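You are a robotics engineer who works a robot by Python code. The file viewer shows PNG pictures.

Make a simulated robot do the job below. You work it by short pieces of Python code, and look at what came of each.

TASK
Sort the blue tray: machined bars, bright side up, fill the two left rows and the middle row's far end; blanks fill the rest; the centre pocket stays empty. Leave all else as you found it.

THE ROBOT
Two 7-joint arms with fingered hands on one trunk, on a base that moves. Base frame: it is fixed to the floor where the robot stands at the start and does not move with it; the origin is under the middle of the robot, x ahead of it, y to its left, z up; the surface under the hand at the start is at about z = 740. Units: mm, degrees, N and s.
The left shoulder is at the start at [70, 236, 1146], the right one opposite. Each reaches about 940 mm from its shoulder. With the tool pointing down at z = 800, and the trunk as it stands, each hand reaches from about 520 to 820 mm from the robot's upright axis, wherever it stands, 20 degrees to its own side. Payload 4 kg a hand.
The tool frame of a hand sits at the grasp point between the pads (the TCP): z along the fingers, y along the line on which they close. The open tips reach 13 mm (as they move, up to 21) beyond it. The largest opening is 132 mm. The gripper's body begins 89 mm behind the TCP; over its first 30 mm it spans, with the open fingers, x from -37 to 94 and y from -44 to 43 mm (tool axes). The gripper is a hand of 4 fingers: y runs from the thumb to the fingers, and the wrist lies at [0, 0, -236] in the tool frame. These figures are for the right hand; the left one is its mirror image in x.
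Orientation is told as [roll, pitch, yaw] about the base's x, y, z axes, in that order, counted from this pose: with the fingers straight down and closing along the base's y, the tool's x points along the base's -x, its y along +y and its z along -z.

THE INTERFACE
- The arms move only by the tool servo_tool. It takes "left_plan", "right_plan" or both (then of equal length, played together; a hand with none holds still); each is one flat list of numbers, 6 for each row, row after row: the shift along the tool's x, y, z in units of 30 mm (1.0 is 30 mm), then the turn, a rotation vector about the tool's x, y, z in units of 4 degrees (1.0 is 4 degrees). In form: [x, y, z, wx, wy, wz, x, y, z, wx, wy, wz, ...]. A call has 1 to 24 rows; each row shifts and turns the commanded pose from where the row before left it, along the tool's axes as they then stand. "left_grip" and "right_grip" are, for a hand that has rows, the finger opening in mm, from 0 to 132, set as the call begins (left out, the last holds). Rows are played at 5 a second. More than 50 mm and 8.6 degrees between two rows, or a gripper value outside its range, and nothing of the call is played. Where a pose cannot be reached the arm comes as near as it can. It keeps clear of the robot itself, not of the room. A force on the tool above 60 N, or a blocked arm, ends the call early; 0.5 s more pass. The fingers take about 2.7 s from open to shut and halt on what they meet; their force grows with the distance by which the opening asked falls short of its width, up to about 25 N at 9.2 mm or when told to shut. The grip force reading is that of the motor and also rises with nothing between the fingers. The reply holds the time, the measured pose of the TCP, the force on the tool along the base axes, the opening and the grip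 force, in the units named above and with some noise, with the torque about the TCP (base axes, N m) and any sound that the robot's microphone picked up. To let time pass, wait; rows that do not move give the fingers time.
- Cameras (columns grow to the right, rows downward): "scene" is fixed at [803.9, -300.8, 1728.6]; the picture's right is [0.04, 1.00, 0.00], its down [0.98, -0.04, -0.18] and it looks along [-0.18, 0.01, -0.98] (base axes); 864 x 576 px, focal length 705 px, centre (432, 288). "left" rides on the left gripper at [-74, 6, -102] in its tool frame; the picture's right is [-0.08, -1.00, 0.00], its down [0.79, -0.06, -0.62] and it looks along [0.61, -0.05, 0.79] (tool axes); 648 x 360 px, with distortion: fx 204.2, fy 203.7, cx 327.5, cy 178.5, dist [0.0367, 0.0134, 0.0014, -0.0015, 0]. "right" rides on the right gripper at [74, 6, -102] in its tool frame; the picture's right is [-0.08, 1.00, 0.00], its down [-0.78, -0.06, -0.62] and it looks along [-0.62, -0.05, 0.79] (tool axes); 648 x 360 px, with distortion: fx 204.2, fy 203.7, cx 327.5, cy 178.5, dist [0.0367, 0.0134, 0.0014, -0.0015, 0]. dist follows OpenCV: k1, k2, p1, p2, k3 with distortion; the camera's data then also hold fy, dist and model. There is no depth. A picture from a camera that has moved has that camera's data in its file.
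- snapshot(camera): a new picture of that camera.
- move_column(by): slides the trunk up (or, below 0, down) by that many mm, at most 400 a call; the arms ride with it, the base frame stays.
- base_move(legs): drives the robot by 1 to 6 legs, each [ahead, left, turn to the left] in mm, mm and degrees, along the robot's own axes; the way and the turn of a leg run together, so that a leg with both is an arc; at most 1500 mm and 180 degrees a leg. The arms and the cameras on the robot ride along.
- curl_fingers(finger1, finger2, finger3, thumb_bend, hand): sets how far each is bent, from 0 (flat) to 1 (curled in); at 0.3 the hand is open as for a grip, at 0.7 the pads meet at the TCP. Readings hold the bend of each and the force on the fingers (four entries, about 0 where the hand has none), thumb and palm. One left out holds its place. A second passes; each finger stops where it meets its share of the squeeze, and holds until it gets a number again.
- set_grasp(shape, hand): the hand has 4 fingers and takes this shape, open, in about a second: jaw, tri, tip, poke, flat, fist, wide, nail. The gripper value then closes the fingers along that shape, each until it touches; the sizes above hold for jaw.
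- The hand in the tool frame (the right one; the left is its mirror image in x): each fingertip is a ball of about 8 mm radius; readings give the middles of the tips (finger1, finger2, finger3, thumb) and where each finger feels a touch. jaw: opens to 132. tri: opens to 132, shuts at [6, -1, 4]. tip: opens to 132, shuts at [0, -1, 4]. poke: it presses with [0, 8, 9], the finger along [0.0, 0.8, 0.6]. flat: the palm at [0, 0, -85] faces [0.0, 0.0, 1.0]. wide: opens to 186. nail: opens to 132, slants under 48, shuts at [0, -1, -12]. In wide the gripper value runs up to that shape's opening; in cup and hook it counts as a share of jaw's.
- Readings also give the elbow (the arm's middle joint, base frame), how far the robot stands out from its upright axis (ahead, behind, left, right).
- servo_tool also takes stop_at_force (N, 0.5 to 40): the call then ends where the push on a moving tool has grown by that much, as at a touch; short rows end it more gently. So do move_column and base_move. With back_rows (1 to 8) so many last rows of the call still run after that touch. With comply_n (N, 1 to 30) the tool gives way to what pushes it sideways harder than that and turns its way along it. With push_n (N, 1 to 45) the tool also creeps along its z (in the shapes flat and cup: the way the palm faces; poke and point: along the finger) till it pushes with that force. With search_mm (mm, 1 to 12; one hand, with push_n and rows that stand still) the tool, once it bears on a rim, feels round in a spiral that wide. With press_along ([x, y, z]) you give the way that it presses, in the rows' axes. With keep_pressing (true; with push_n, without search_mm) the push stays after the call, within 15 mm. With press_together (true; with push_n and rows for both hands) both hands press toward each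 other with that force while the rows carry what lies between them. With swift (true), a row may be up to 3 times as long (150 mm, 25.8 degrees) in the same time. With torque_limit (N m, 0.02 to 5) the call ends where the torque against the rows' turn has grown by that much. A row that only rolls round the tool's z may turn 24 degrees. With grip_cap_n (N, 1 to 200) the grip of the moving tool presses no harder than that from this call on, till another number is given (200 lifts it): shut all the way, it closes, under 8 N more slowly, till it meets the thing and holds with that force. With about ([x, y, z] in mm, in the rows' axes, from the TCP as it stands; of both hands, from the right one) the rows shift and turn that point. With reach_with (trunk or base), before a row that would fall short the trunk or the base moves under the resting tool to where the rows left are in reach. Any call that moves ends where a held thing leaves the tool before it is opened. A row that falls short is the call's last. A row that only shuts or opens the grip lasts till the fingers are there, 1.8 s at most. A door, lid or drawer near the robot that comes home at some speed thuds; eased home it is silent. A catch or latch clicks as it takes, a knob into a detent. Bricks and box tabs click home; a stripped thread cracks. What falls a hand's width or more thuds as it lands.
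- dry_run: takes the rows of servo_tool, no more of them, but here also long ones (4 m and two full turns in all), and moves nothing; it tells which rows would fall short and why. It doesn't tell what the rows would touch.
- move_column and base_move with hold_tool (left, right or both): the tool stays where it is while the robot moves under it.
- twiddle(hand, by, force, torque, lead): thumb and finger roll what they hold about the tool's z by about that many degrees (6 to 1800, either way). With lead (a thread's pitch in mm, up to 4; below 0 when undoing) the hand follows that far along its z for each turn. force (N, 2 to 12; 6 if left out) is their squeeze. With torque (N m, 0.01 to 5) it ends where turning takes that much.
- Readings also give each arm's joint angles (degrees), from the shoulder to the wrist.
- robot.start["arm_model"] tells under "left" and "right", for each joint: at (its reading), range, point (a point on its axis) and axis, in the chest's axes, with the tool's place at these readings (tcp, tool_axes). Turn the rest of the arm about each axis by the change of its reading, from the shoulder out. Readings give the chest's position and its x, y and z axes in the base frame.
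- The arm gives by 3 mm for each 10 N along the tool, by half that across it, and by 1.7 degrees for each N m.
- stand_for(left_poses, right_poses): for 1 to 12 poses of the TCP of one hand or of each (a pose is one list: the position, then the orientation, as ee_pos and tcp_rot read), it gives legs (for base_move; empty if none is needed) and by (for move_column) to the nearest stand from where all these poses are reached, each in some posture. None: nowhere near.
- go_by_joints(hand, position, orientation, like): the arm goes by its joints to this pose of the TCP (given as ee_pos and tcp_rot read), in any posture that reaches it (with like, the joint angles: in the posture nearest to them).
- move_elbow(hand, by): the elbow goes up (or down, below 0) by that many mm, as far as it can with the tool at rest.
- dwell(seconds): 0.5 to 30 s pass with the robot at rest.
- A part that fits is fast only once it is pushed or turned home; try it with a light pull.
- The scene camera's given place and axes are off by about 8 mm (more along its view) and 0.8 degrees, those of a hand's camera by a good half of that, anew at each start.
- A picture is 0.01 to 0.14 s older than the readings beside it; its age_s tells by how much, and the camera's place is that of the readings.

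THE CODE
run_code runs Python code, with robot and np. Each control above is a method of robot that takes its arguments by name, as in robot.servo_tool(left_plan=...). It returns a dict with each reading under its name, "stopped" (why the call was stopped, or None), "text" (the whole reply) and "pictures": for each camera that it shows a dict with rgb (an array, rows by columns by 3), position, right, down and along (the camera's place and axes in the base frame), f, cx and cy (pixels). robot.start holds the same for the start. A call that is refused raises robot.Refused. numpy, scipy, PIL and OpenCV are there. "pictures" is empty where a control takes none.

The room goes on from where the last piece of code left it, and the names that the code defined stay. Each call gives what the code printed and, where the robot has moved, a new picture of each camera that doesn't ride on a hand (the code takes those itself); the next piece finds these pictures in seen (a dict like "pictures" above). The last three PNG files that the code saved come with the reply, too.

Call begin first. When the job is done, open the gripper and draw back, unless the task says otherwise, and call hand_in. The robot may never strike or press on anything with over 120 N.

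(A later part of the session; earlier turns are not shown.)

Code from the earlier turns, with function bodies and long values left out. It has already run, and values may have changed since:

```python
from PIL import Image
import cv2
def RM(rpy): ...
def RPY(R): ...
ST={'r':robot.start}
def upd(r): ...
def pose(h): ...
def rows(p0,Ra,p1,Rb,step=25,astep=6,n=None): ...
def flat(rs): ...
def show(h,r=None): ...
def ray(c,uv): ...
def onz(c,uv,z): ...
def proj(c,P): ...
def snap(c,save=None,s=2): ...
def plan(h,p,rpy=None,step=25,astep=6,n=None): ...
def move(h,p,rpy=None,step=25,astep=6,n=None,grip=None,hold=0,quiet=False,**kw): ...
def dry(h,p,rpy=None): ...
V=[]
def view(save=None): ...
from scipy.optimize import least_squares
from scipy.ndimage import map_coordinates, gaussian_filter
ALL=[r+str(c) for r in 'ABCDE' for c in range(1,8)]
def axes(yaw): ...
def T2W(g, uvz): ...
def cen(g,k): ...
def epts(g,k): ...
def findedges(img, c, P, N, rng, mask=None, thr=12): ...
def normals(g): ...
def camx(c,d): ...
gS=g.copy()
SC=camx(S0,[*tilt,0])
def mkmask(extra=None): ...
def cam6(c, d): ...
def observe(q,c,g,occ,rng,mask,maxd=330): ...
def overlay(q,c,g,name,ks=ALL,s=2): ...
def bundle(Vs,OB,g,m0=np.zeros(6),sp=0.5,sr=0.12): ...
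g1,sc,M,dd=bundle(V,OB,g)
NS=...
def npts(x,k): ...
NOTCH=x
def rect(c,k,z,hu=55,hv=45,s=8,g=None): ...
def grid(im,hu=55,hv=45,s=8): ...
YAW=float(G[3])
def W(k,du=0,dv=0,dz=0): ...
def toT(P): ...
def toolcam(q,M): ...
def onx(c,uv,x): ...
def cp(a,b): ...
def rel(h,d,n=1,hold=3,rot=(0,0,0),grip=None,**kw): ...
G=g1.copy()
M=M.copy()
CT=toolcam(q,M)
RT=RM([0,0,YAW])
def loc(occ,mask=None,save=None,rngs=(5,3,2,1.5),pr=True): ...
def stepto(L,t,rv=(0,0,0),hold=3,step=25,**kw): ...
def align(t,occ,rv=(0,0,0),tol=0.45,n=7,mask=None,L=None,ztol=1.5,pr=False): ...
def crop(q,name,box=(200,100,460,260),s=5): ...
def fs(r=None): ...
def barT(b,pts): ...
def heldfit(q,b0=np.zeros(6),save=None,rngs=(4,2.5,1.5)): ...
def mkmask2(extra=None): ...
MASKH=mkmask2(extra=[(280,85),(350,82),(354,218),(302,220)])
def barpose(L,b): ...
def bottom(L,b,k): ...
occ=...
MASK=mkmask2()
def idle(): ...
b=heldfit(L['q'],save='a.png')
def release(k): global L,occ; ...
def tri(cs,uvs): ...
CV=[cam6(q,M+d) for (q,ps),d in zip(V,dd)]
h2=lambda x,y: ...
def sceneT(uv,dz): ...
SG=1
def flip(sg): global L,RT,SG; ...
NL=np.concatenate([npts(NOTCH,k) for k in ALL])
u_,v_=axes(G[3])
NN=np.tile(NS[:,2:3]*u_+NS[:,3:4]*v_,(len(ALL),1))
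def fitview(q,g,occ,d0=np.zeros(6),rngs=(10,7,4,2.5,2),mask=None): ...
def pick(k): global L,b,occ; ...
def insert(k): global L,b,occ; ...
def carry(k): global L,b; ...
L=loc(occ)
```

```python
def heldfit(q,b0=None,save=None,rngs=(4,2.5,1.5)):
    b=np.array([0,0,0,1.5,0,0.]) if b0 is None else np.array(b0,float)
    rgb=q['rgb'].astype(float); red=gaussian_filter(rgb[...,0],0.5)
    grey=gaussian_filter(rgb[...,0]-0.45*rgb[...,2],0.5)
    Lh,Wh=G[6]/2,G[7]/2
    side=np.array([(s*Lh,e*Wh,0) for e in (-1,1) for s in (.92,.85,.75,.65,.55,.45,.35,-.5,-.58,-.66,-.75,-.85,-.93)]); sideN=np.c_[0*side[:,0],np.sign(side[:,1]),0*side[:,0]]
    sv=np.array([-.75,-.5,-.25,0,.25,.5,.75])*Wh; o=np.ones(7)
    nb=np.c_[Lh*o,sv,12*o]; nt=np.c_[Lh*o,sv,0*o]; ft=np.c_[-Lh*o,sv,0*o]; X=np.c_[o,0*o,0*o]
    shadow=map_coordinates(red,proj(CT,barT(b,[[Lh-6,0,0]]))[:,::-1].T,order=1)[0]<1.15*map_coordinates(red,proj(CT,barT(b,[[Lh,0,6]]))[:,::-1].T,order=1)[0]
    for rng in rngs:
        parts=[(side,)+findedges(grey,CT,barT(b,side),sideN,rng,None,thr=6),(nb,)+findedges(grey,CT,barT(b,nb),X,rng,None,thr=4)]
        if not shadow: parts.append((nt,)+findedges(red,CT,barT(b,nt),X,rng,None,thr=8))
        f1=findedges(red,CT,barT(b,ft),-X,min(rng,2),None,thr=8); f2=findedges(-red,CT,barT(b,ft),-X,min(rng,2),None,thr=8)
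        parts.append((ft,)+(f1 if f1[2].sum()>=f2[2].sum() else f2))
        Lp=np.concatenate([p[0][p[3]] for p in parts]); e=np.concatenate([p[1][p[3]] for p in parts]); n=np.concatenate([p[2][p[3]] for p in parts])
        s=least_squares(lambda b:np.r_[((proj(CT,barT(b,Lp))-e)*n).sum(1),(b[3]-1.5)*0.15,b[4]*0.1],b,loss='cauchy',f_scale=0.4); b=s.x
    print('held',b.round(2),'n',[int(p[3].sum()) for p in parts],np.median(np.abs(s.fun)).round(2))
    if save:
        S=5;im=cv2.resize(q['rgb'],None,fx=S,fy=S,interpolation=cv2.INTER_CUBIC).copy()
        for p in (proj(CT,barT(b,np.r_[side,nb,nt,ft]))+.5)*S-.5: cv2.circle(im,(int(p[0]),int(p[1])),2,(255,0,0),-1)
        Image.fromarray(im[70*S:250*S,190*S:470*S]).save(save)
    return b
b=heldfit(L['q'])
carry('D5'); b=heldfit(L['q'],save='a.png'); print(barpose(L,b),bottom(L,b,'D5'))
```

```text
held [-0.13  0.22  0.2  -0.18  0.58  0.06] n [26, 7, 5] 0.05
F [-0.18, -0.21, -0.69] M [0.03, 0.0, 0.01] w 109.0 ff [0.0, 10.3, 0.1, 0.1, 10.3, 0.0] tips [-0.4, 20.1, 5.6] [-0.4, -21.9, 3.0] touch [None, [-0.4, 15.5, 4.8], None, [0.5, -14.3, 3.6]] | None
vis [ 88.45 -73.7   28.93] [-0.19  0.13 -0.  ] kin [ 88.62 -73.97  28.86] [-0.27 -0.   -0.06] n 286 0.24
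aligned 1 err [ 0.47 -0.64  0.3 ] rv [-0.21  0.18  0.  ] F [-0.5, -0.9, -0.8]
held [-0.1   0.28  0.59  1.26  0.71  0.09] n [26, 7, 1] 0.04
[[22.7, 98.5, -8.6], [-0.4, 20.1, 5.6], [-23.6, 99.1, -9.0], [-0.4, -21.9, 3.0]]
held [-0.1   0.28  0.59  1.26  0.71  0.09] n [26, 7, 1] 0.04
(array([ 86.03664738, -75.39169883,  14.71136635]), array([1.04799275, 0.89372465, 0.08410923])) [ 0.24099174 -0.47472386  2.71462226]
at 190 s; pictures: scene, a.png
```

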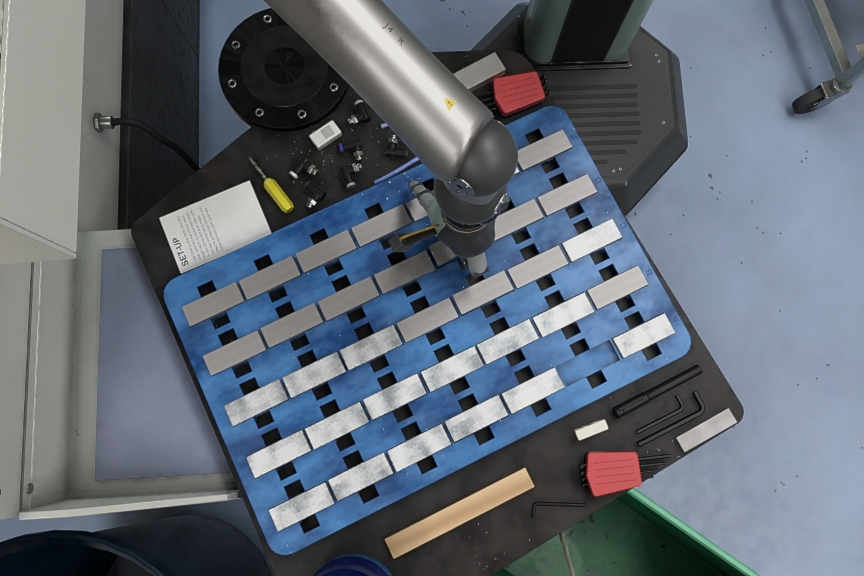

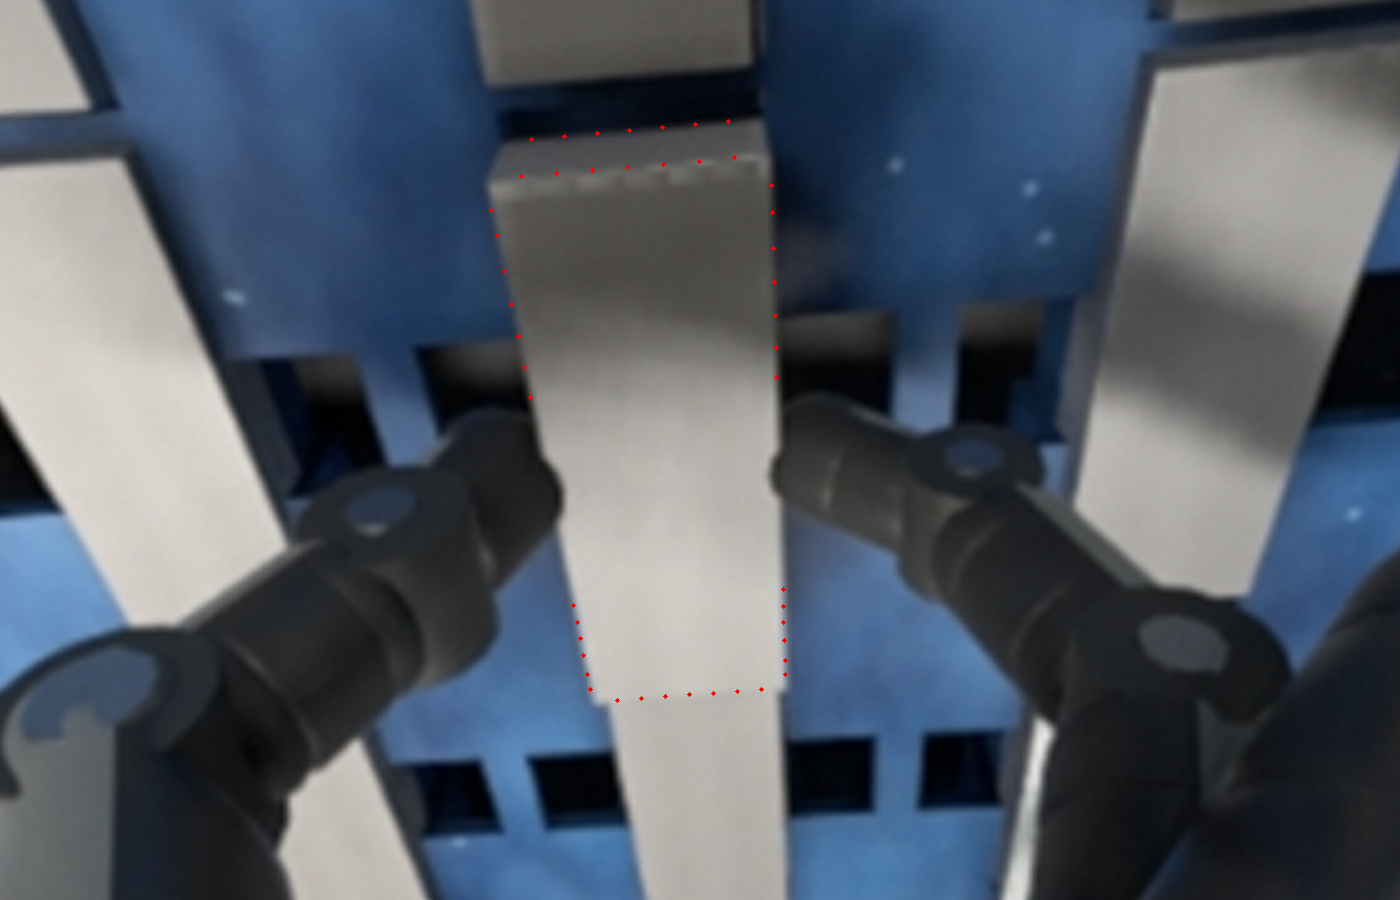

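```python
_held_free=heldfit
def heldfit(q,b0=None,save=None,rngs=(4,2.5,1.5)):
    if L['t'][2]>7.5 or b0 is None: return _held_free(q,b0,save,rngs)
    # in the pocket the lower edge is hidden: top edges only, tied to the last fit
    b=np.array(b0,float); rgb=q['rgb'].astype(float); red=gaussian_filter(rgb[...,0],0.5); grey=gaussian_filter(rgb[...,0]-0.45*rgb[...,2],0.5)
    Lh,Wh=G[6]/2,G[7]/2
    side=np.array([(s*Lh,e*Wh,0) for e in (-1,1) for s in (.92,.85,.75,.65,.55,.45,.35,-.5,-.58,-.66,-.75,-.85,-.93)]); sideN=np.c_[0*side[:,0],np.sign(side[:,1]),0*side[:,0]]
    sv=np.array([-.75,-.5,-.25,0,.25,.5,.75])*Wh; o=np.ones(7); nt=np.c_[Lh*o,sv,0*o]; ft=np.c_[-Lh*o,sv,0*o]; X=np.c_[o,0*o,0*o]
    for rng in (3,2,1.5):
        parts=[(side,)+findedges(grey,CT,barT(b,side),sideN,rng,None,thr=6),(nt,)+findedges(red,CT,barT(b,nt),X,rng,None,thr=8),(ft,)+findedges(red,CT,barT(b,ft),-X,rng,None,thr=8)]
        Lp=np.concatenate([p[0][p[3]] for p in parts]); e=np.concatenate([p[1][p[3]] for p in parts]); n=np.concatenate([p[2][p[3]] for p in parts])
        s=least_squares(lambda x:np.r_[((proj(CT,barT(x,Lp))-e)*n).sum(1),(x[3]-b0[3])*0.15,(x[4]-b0[4])*0.1,(x[:3]-b0[:3])*0.3],b,loss='cauchy',f_scale=0.4); b=s.x
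    print('held(in)',b.round(2),'n',[int(p[3].sum()) for p in parts],np.median(np.abs(s.fun)).round(2))
    if save:
        S=5;im=cv2.resize(q['rgb'],None,fx=S,fy=S,interpolation=cv2.INTER_CUBIC).copy()
        for p in (proj(CT,barT(b,np.r_[side,nt,ft]))+.5)*S-.5: cv2.circle(im,(int(p[0]),int(p[1])),2,(255,0,0),-1)
        Image.fromarray(im[70*S:250*S,190*S:470*S]).save(save)
    return b
print(insert('D5'))
```

```text
aligned 7 err [0.01 0.1  0.79] rv [-0.23 -0.36  0.12] F [0.1, 0.3, -1.0]
held [0.01 0.33 0.47 1.61 0.83 0.13] n [26, 7, 7, 3] 0.1
bottom [-0.04  0.14 -1.48]
F [0.19, -0.26, -0.89] M [0.02, 0.01, 0.0] w 109.0 ff [0.0, 10.6, 0.0, 0.0, 10.4, 0.0] tips [-0.4, 20.1, 5.6] [-0.4, -21.9, 3.0] touch [None, [0.1, 15.0, 5.1], None, [0.2, -15.1, 4.1]] | None
vis [ 85.7  -73.73   5.69] [-0.25 -0.38  0.08] kin [ 87.46 -73.51   5.73] [-0.2  -0.44  0.08] n 262 0.22
held(in) [-0.26  0.27  0.95  2.7   0.04 -0.1 ] n [26, 7, 0] 0.08
bottom [ 0.43  1.2  -7.25] [ 2.46 -0.34 -0.01]
F [0.11, 0.37, -0.37] M [0.0, 0.02, -0.02] w 109.0 ff [0.1, 10.2, 0.0, 0.1, 10.9, 0.0] tips [-0.4, 20.1, 5.6] [-0.4, -21.9, 3.0] touch [None, [0.3, 14.5, 4.9], None, [0.1, -14.7, 3.5]] | None
vis [ 85.7  -75.66   1.19] [-0.25 -0.39  0.05] kin [ 84.55 -75.58   0.68] [-0.29 -0.33 -0.04] n 246 0.23
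held(in) [-0.17  0.29  0.4   1.86  0.61 -0.05] n [26, 6, 7] 0.08
bar [ 0.27 -1.25  0.8 ] [1.61 0.22 0.01]
F [-0.37, -0.25, -0.06] M [-0.01, 0.04, 0.03] w 31.4 ff [0.0, 0.4, 0.1, 0.1, 0.3, 0.1] tips [-0.2, 22.9, 5.0] [0.8, -24.0, 3.7] touch None | None
F [-0.1, 0.7, -1.0] M [0.01, -0.02, 0.02] w 31.3 ff [0.0, 0.0, 0.0, 0.0, 0.0, 0.0] tips [0.3, 24.5, 4.9] [0.1, -25.2, 3.5] touch None | None
F [-0.2, -0.41, 0.12] M [-0.02, 0.0, -0.03] w 31.3 ff [0.1, 0.1, 0.0, 0.0, 0.1, 0.0] tips [0.3, 24.5, 4.9] [0.1, -25.2, 3.5] touch None | None
vis [ 85.46 -75.28  31.  ] [-0.25 -0.33  0.09] kin [ 87.45 -74.8   30.74] [-0.21 -0.37  0.08] n 328 0.22
True
at 204 s; pictures: scene, a.png, b.png
```

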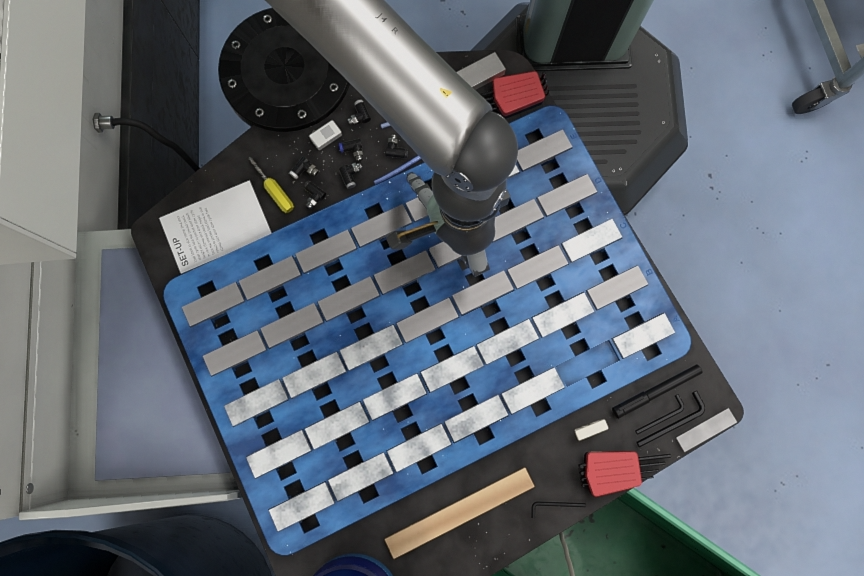

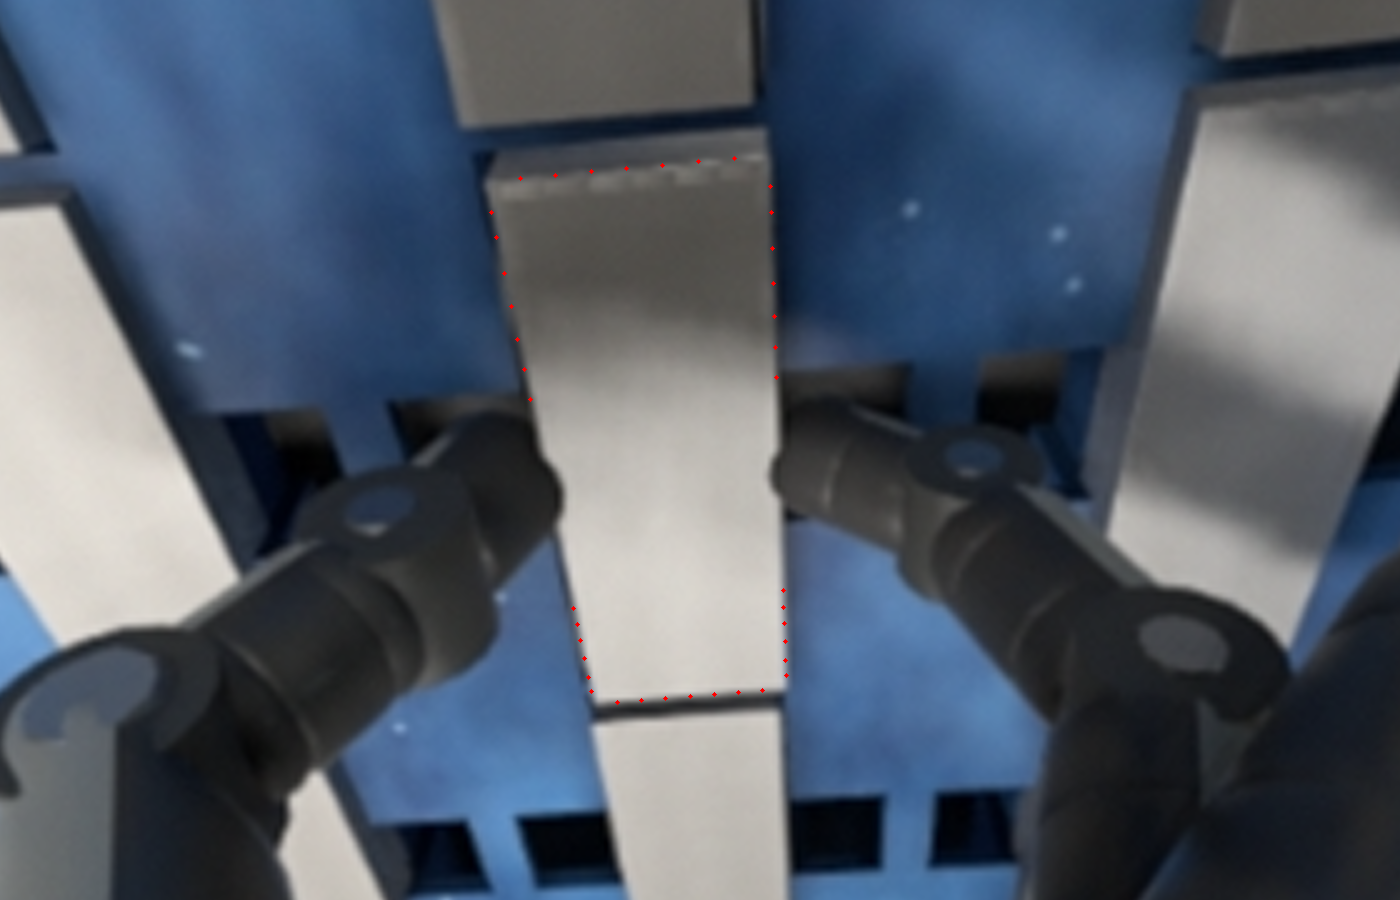

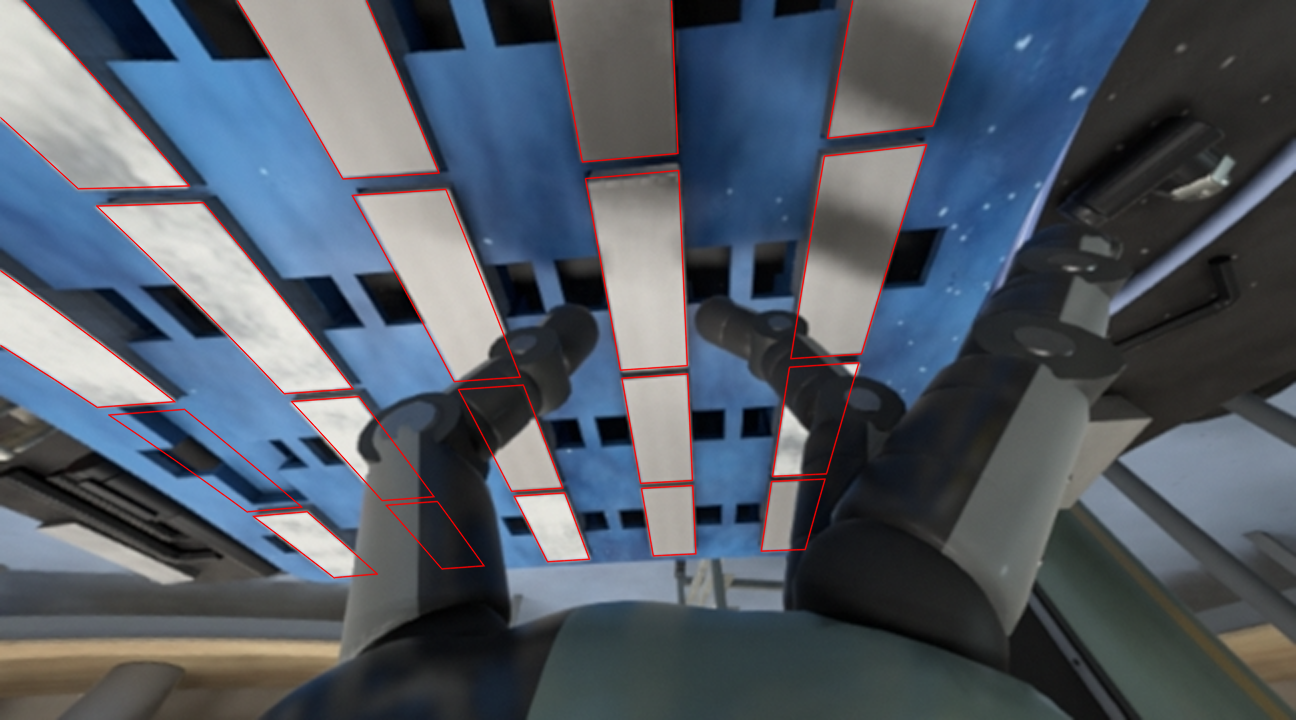

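```python
pick('C7')
carry('A6'); b=heldfit(L['q'],save='b.png'); print(barpose(L,b),bottom(L,b,'A6'))
```

```text
aligned 2 err [ 0.31 -0.04  0.25] rv [-0.03 -0.15  0.15] F [1.1, 0.4, -0.1]
F [-0.98, -0.17, 0.55] M [0.01, -0.05, -0.02] w 33.1 ff [0.1, 0.2, 0.0, 0.0, 1.8, 0.0] tips [-0.3, 23.7, 5.7] [-0.7, -25.1, 3.3] touch [None, None, None, [0.1, -32.8, 7.5]] | None
vis [257.56   0.85   3.8 ] [ 0.01 -0.14  0.14] kin [258.62   1.08   4.61] [ 0.06 -0.09  0.07] n 160 0.3
F [-1.85, 0.07, 2.88] M [0.03, 0.0, -0.02] w 29.1 ff [0.0, 1.0, 0.0, 0.0, 1.7, 0.0] tips [0.6, 22.4, 5.1] [0.1, -25.6, 3.3] touch [None, [-0.3, 29.9, 5.7], None, [0.0, -31.7, 5.0]] | stopped in row 6 (right hand): the force on the tool changed by as much as was asked; the commanded pose now lies on the row's line, as far along as the tool got
vis [258.32  -0.23   1.15] [-0.08 -0.11  0.16] kin [260.09  -0.1    1.34] [-0.09 -0.04  0.18] n 150 0.32
F [-0.38, -0.52, 0.65] M [-0.06, 0.23, 0.02] w 26.8 ff [1.2, 10.0, 3.6, 0.0, 11.9, 0.0] tips [0.1, 19.1, 5.4] [-0.8, -23.4, 2.6] touch [[23.4, 86.8, 0.8], [0.5, 14.4, 4.5], [-23.2, 87.2, 1.2], [-0.2, -15.3, 3.4]] | None
[[23.9, 92.1, -2.9], [0.1, 19.1, 5.4], [-23.1, 91.6, -3.5], [-0.8, -23.4, 2.6]]
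F [0.9, -0.2, -0.7] M [-0.01, -0.02, 0.0] w 26.7 ff [0.0, 10.8, 0.0, 0.0, 10.7, 0.1] tips [0.1, 19.1, 5.4] [-0.8, -23.4, 2.6] touch [None, [-0.3, 13.7, 5.7], None, [-0.2, -16.1, 2.5]] | None
F [-0.38, -0.26, -0.81] M [0.0, 0.01, -0.01] w 26.7 ff [0.1, 10.8, 0.0, 0.0, 10.9, 0.1] tips [0.1, 19.1, 5.4] [0.3, -22.2, 2.9] touch [None, [-0.6, 13.8, 5.6], None, [-0.3, -16.7, 3.4]] | None
idle [23.2, 103.4, -12.0] [-22.6, 83.9, 2.5]
vis [258.26  -0.55  30.7 ] [ 0.02 -0.11  0.18] kin [259.16  -1.39  30.26] [-0.03  0.02  0.13] n 167 0.27
held [ 1.6  -0.2   0.06 -0.11  0.33 -0.12] n [26, 7, 7] 0.08
F [0.16, 0.09, -0.76] M [-0.03, 0.02, 0.0] w 113.3 ff [0.0, 10.7, 0.0, 0.0, 10.7, 0.1] tips [0.1, 19.1, 5.4] [0.3, -22.2, 2.9] touch [None, [0.4, 14.1, 5.2], None, [0.2, -16.0, 3.6]] | None
F [0.44, -0.16, -0.98] M [-0.01, 0.0, -0.01] w 114.4 ff [0.0, 10.7, 0.0, 0.0, 10.7, 0.0] tips [0.1, 19.1, 5.4] [0.3, -22.2, 2.9] touch [None, [0.0, 14.2, 5.2], None, [-0.1, -16.5, 2.5]] | None
vis [172.24 148.4   29.63] [0.27 0.11 0.13] kin [174.3  149.46  28.68] [0.27 0.03 0.1 ] n 139 0.29
aligned 3 err [-0.58 -0.98 -0.75] rv [ 0.23 -0.22  0.09] F [0.3, -0.2, -0.6]
held [ 1.66 -0.13  0.14  0.79  0.18 -0.08] n [26, 7, 7, 4] 0.08
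[[23.0, 104.5, -12.6], [0.1, 19.1, 5.4], [-23.4, 85.3, 1.1], [0.3, -22.2, 2.9]]
held [ 1.66 -0.14  0.06  0.43  0.32 -0.06] n [26, 7, 4] 0.08
(array([170.56950656, 148.35384247,  14.18345472]), array([0.66415366, 0.10764143, 0.02673752])) [-0.67018332 -0.90371085  2.18410589]
at 228 s; pictures: scene, a.png, b.png
```

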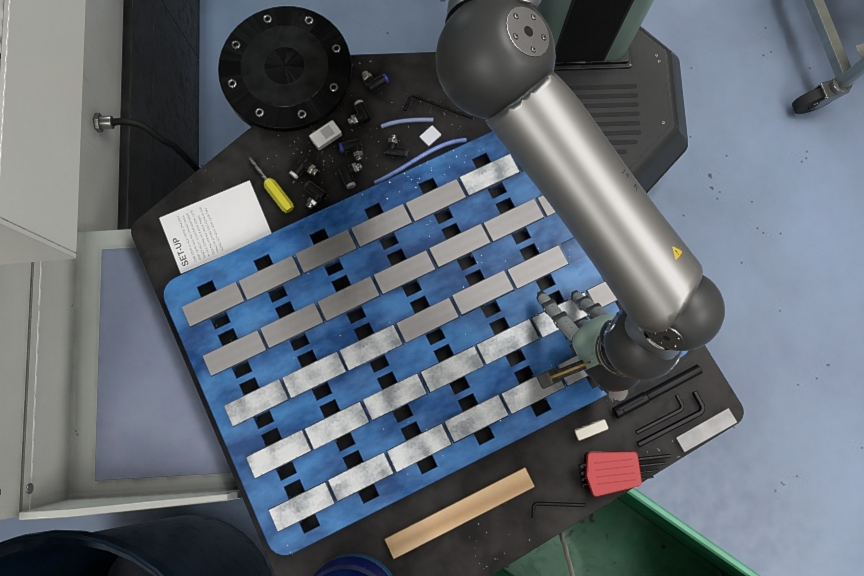

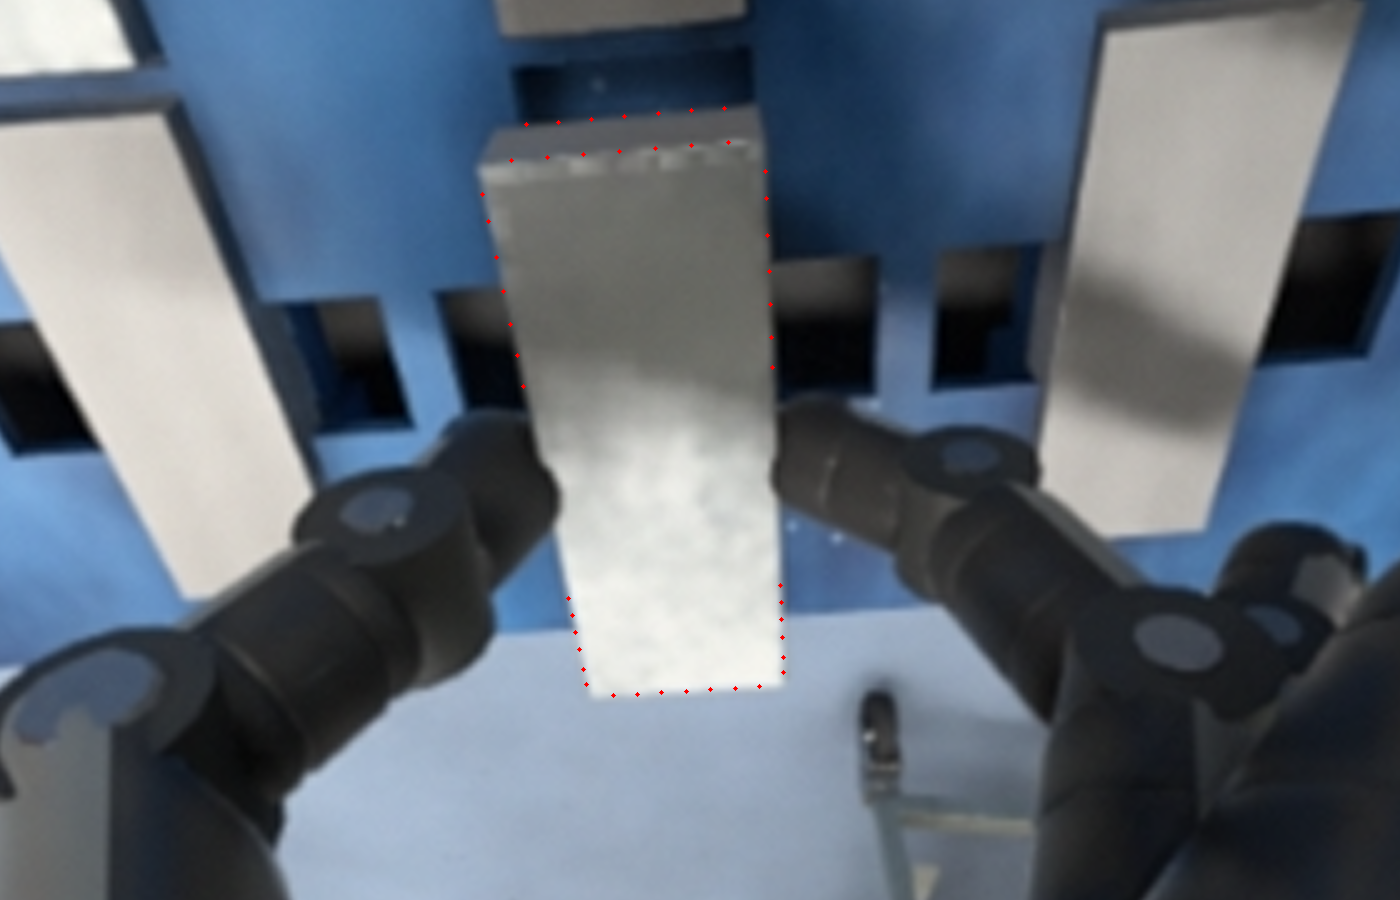

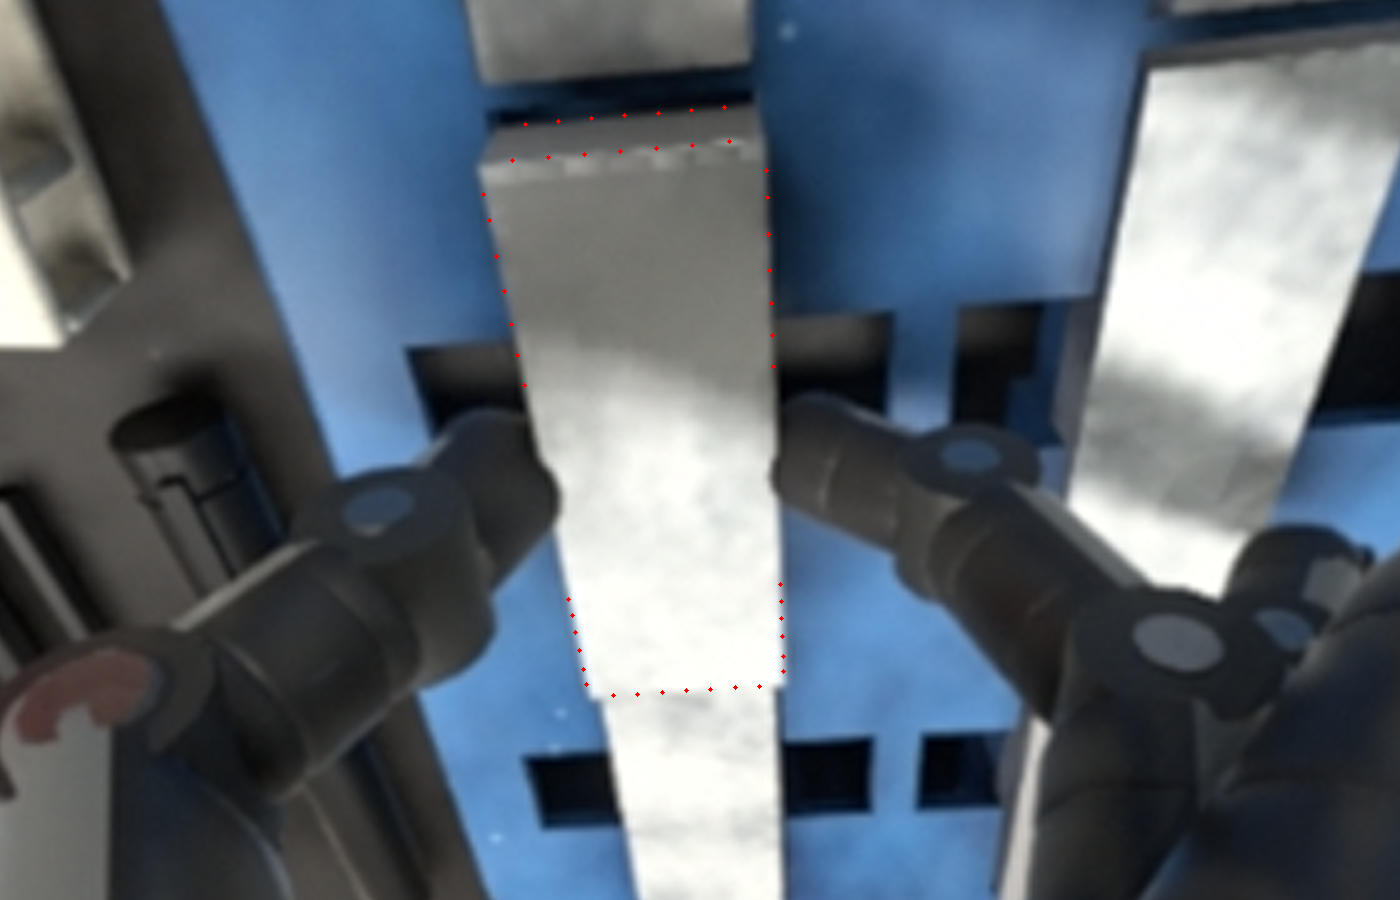

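```python
GV=[12]
def clear_idle():
    global L,b
    for i in range(3):
        ft=ST['r']['right_fingertips']
        if max(ft[0][2],ft[2][2])<-6.5: return True
        GV[0]=18 if GV[0]!=18 else 12
        r=rel('right',[0,0,0],hold=4,grip=GV[0]); fs(); idle()
    return False
assert clear_idle()
L=loc(occ,MASKH); b=heldfit(L['q'],b)
print(insert('A6'))
```

```text
F [-0.07, 0.01, -0.71] M [0.01, 0.02, 0.0] w 25.8 ff [0.1, 11.0, 0.0, 0.1, 10.9, 0.0] tips [0.2, 18.7, 5.3] [0.4, -24.0, 2.5] touch [None, [-0.4, 14.7, 5.5], None, [0.3, -15.3, 3.3]] | None
idle [22.9, 99.7, -8.7] [-22.8, 104.7, -14.2]
vis [172.44 148.5   14.33] [ 0.24 -0.2   0.09] kin [173.14 147.62  13.62] [ 0.22 -0.24  0.14] n 127 0.3
held [ 1.71 -0.38  0.43  0.69 -0.08 -0.09] n [26, 7, 7, 5] 0.09
aligned 5 err [ 0.25  0.17 -0.07] rv [-0.12 -0.2  -0.01] F [0.1, -0.7, -0.5]
held [ 1.8  -0.29  0.2   1.76 -0.1  -0.04] n [26, 7, 7, 1] 0.08
bottom [ 0.2   0.33 -2.24]
F [0.07, 0.03, -0.62] M [0.02, 0.0, -0.02] w 111.5 ff [0.0, 11.0, 0.0, 0.0, 11.0, 0.0] tips [0.2, 18.7, 5.3] [0.4, -24.0, 2.5] touch [None, [0.0, 13.8, 4.7], None, [0.4, -16.5, 3.1]] | None
vis [173.25 149.5    7.25] [-0.18 -0.14 -0.04] kin [174.4  149.72   6.48] [-0.17 -0.23  0.1 ] n 118 0.25
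held(in) [ 1.56 -0.39  0.57  1.43 -0.8  -0.21] n [25, 7, 0] 0.07
bottom [ 0.67  0.76 -5.32] [ 1.24 -0.94 -0.24]
F [0.13, 0.67, -0.11] M [-0.02, -0.01, -0.01] w 111.5 ff [0.1, 10.9, 0.0, 0.0, 11.0, 0.0] tips [0.2, 18.7, 5.3] [0.4, -24.0, 2.5] touch [None, [-0.3, 14.2, 4.9], None, [-1.2, -16.0, 1.8]] | None
vis [171.52 149.06   1.22] [-0.13 -0.21 -0.08] kin [172.71 149.65   1.14] [-0.15 -0.37  0.07] n 112 0.27
held(in) [ 1.44 -0.43  0.41  0.84  0.39 -0.13] n [25, 7, 7] 0.07
bar [-1.14  0.09  0.81] [ 0.71  0.17 -0.2 ]
F [0.1, 0.17, 0.47] M [0.0, 0.0, 0.02] w 31.1 ff [0.1, 3.8, 0.1, 0.0, 3.3, 0.0] tips [0.0, 19.4, 4.7] [0.1, -25.5, 2.9] touch [None, [0.0, 13.0, 4.2], None, [0.2, -16.5, 2.8]] | None
F [-0.4, -0.1, -0.3] M [0.0, 0.01, -0.02] w 30.4 ff [0.1, 0.0, 0.0, 0.0, 0.0, 0.0] tips [0.2, 21.7, 4.6] [0.1, -25.5, 2.9] touch None | None
F [0.0, -0.2, 0.3] M [-0.01, 0.0, 0.01] w 34.4 ff [0.0, 0.0, 0.1, 0.0, 0.1, 0.0] tips [0.1, 23.8, 5.9] [0.6, -26.5, 3.8] touch None | stopped in row 1 (right hand): the held thing left the tool; the commanded pose is now the measured one
vis [170.97 148.23   7.89] [-0.16 -0.15 -0.  ] kin [171.29 148.27   6.87] [-0.22 -0.31  0.06] n 166 0.32
True
at 244 s; pictures: scene, a.png, b.png
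```

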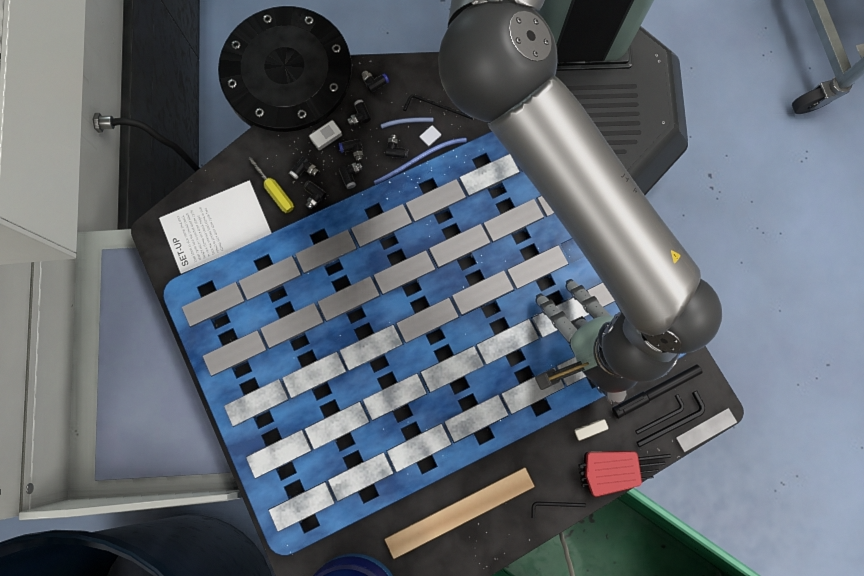

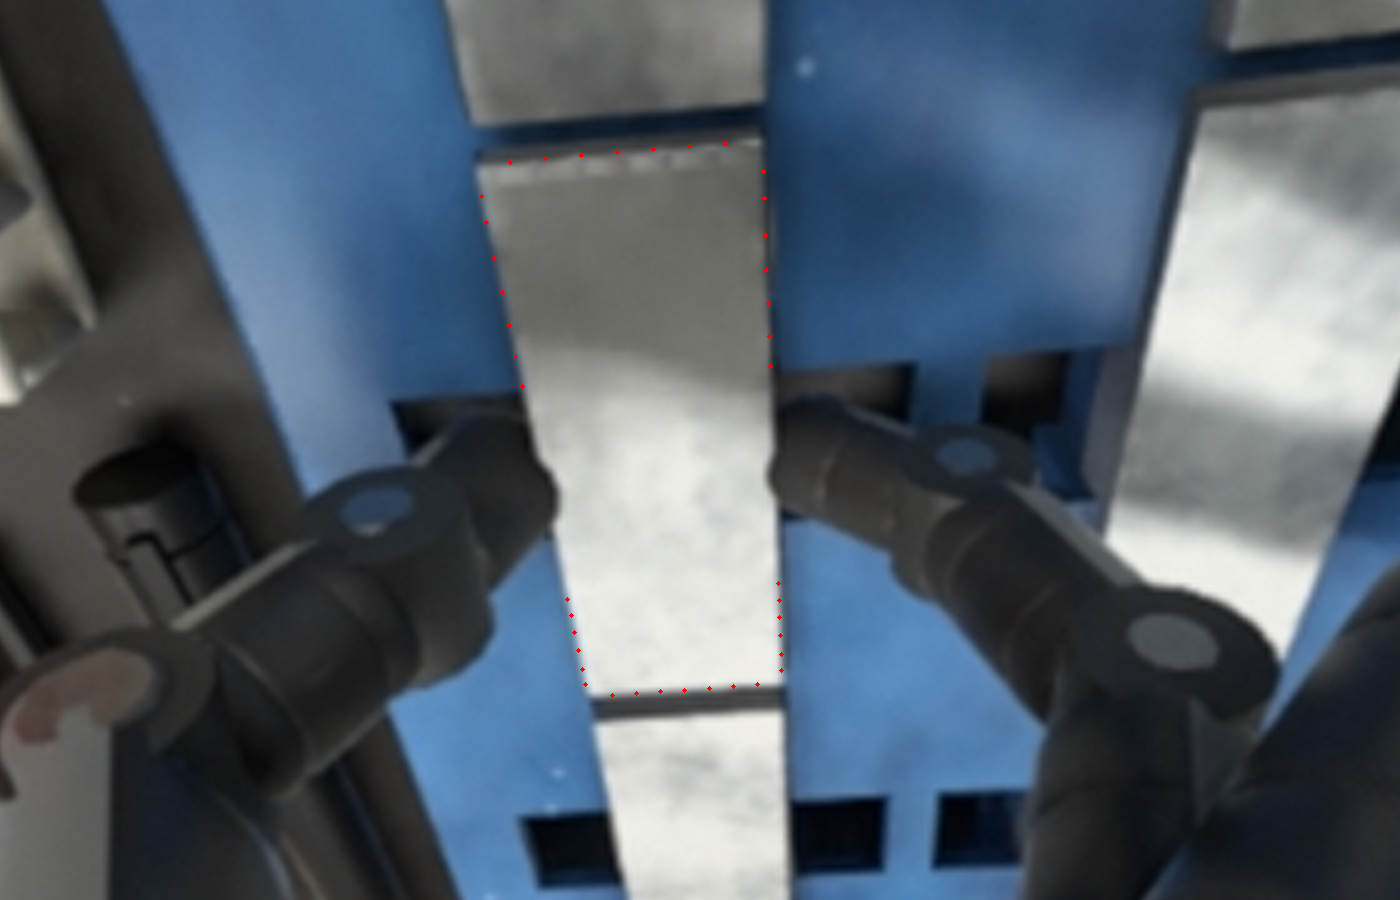

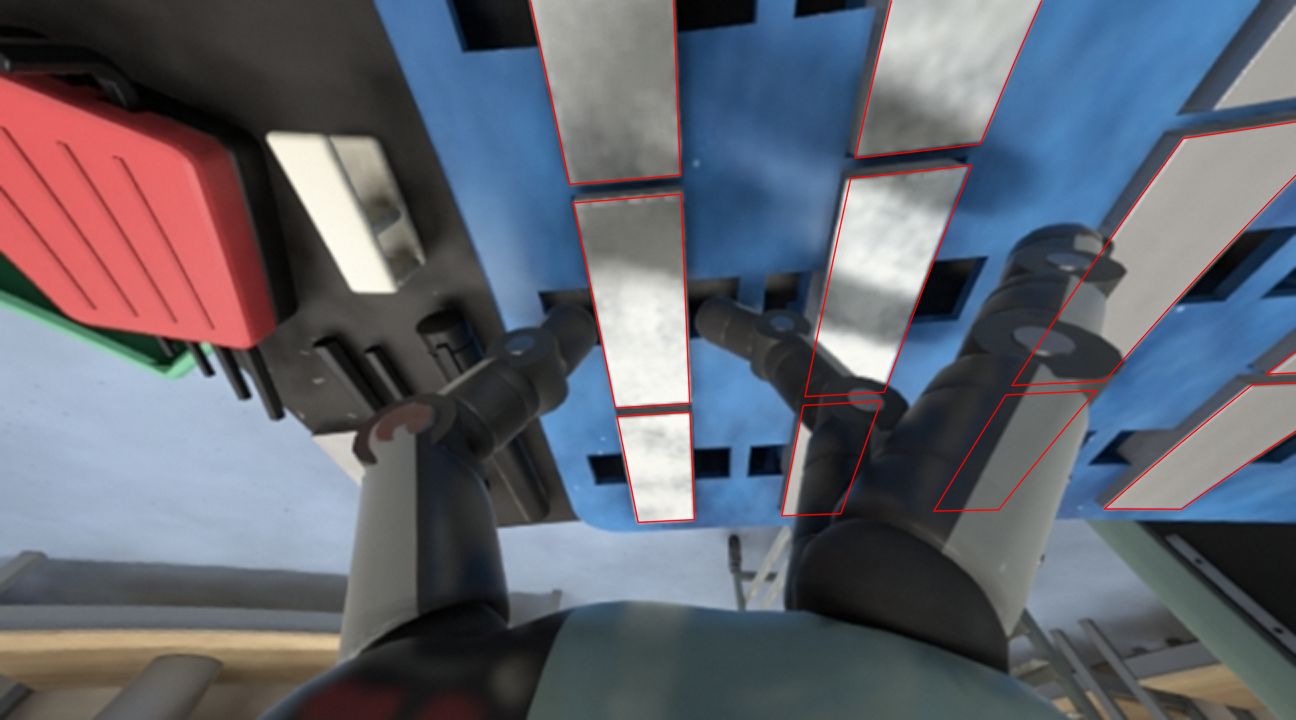

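```python
def release(k):
    global L,occ
    r=rel('right',[0,0,-0.3],hold=7,grip=32); fs()
    for i in range(3):
        if max(r['right_finger forces'][1],r['right_finger forces'][4])<1.6: break
        r=rel('right',[0,0,0],hold=4); fs()
    r=rel('right',[0,0,-8],n=4,hold=0); fs()
    occ=sorted(occ+[k])
    for i in range(2):
        L=loc(occ,pr=False)
        if L['t'][2]<25: r=rel('right',[0,0,L['t'][2]-31],n=3,hold=3); fs()
    L=loc(occ,save='b.png'); return True
r=rel('right',[0,0,-25],n=4,hold=3); fs()
L=loc(occ,save='c.png')
r=stepto(L,cen(G,'B6')+[20,0,65],step=22)
flip(1)
pick('B7')
```

```text
F [-0.08, -0.16, -0.05] M [-0.01, 0.0, 0.01] w 34.4 ff [0.0, 0.0, 0.0, 0.0, 0.1, 0.0] tips [0.1, 23.8, 5.9] [0.6, -26.5, 3.8] touch None | None
vis [171.08 148.69  31.52] [-0.12 -0.19  0.05] kin [172.36 149.54  31.31] [-0.19 -0.34  0.07] n 177 0.27
right t 251.6 pos [657.3, -92.5, 829.7] rot [-0.1, 0.0, -66.3] F [-0.3, -0.3, 0.3] w 34.5 gf 0.0 stopped None
[106.2, 25.7, -115.1, 91.3, -71.7, 14.1, 130.8]
aligned 2 err [-0.24  0.01 -0.12] rv [-0.12 -0.08 -0.14] F [1.1, -0.4, -0.6]
F [0.24, 0.34, 1.57] M [0.0, 0.0, 0.01] w 31.6 ff [0.1, 1.0, 0.0, 0.0, 1.4, 0.0] tips [-0.1, 23.8, 5.2] [0.5, -25.5, 4.0] touch [None, [0.0, 32.9, 7.3], None, [-0.2, -32.1, 5.2]] | None
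vis [255.39  74.97   2.55] [-0.15 -0.05 -0.14] kin [255.77  74.     1.79] [-0.2  -0.24 -0.1 ] n 248 0.19
F [-0.17, -0.58, 2.33] M [0.05, -0.07, 0.02] w 29.5 ff [0.0, 2.8, 0.1, 0.0, 1.4, 0.0] tips [0.2, 22.0, 4.8] [0.5, -24.0, 3.5] touch [None, [-0.3, 30.5, 5.1], None, [0.0, -29.6, 5.3]] | None
vis [255.74  74.5    0.72] [-0.15  0.1  -0.16] kin [257.83  75.11   0.87] [-0.2  -0.   -0.24] n 234 0.22
F [0.57, 0.35, 1.0] M [0.06, -0.13, 0.03] w 24.9 ff [2.1, 9.6, 3.1, 0.0, 12.1, 0.0] tips [-0.4, 18.5, 4.3] [0.1, -23.8, 2.4] touch [[23.2, 86.9, 1.0], [0.1, 13.2, 5.2], [-22.8, 87.0, -0.1], [0.6, -16.1, 4.1]] | None
[[22.4, 91.4, -4.2], [-0.4, 18.5, 4.3], [-23.3, 90.6, -4.8], [0.1, -23.8, 2.4]]
F [-0.9, -0.1, -0.4] M [-0.02, -0.04, 0.01] w 24.8 ff [0.0, 11.3, 0.1, 0.0, 11.3, 0.0] tips [0.2, 19.8, 5.6] [0.2, -22.6, 2.7] touch [None, [-0.4, 13.7, 5.2], None, [-0.4, -15.7, 4.1]] | None
F [0.25, -0.08, -0.84] M [0.02, 0.01, 0.0] w 24.8 ff [0.1, 11.3, 0.1, 0.0, 11.3, 0.1] tips [0.2, 19.8, 5.6] [0.2, -22.6, 2.7] touch [None, [-0.2, 13.6, 5.7], None, [-0.4, -16.4, 4.0]] | None
idle [23.3, 100.9, -11.2] [-22.4, 103.0, -13.0]
vis [255.27  74.11  30.35] [-0.14  0.24 -0.15] kin [255.77  73.4   28.41] [-0.09 -0.03 -0.1 ] n 245 0.22
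held [ 1.52 -0.08 -0.25  0.78  0.05  0.12] n [26, 7, 7, 5] 0.11
F [-0.15, -0.01, -1.02] M [-0.02, 0.03, -0.02] w 111.6 ff [0.1, 11.3, 0.1, 0.0, 11.3, 0.1] tips [0.2, 19.8, 5.6] [0.2, -22.6, 2.7] touch [None, [0.2, 13.6, 4.8], None, [-1.3, -17.0, 3.2]] | None
at 268 s; pictures: scene, c.png, a.png
```

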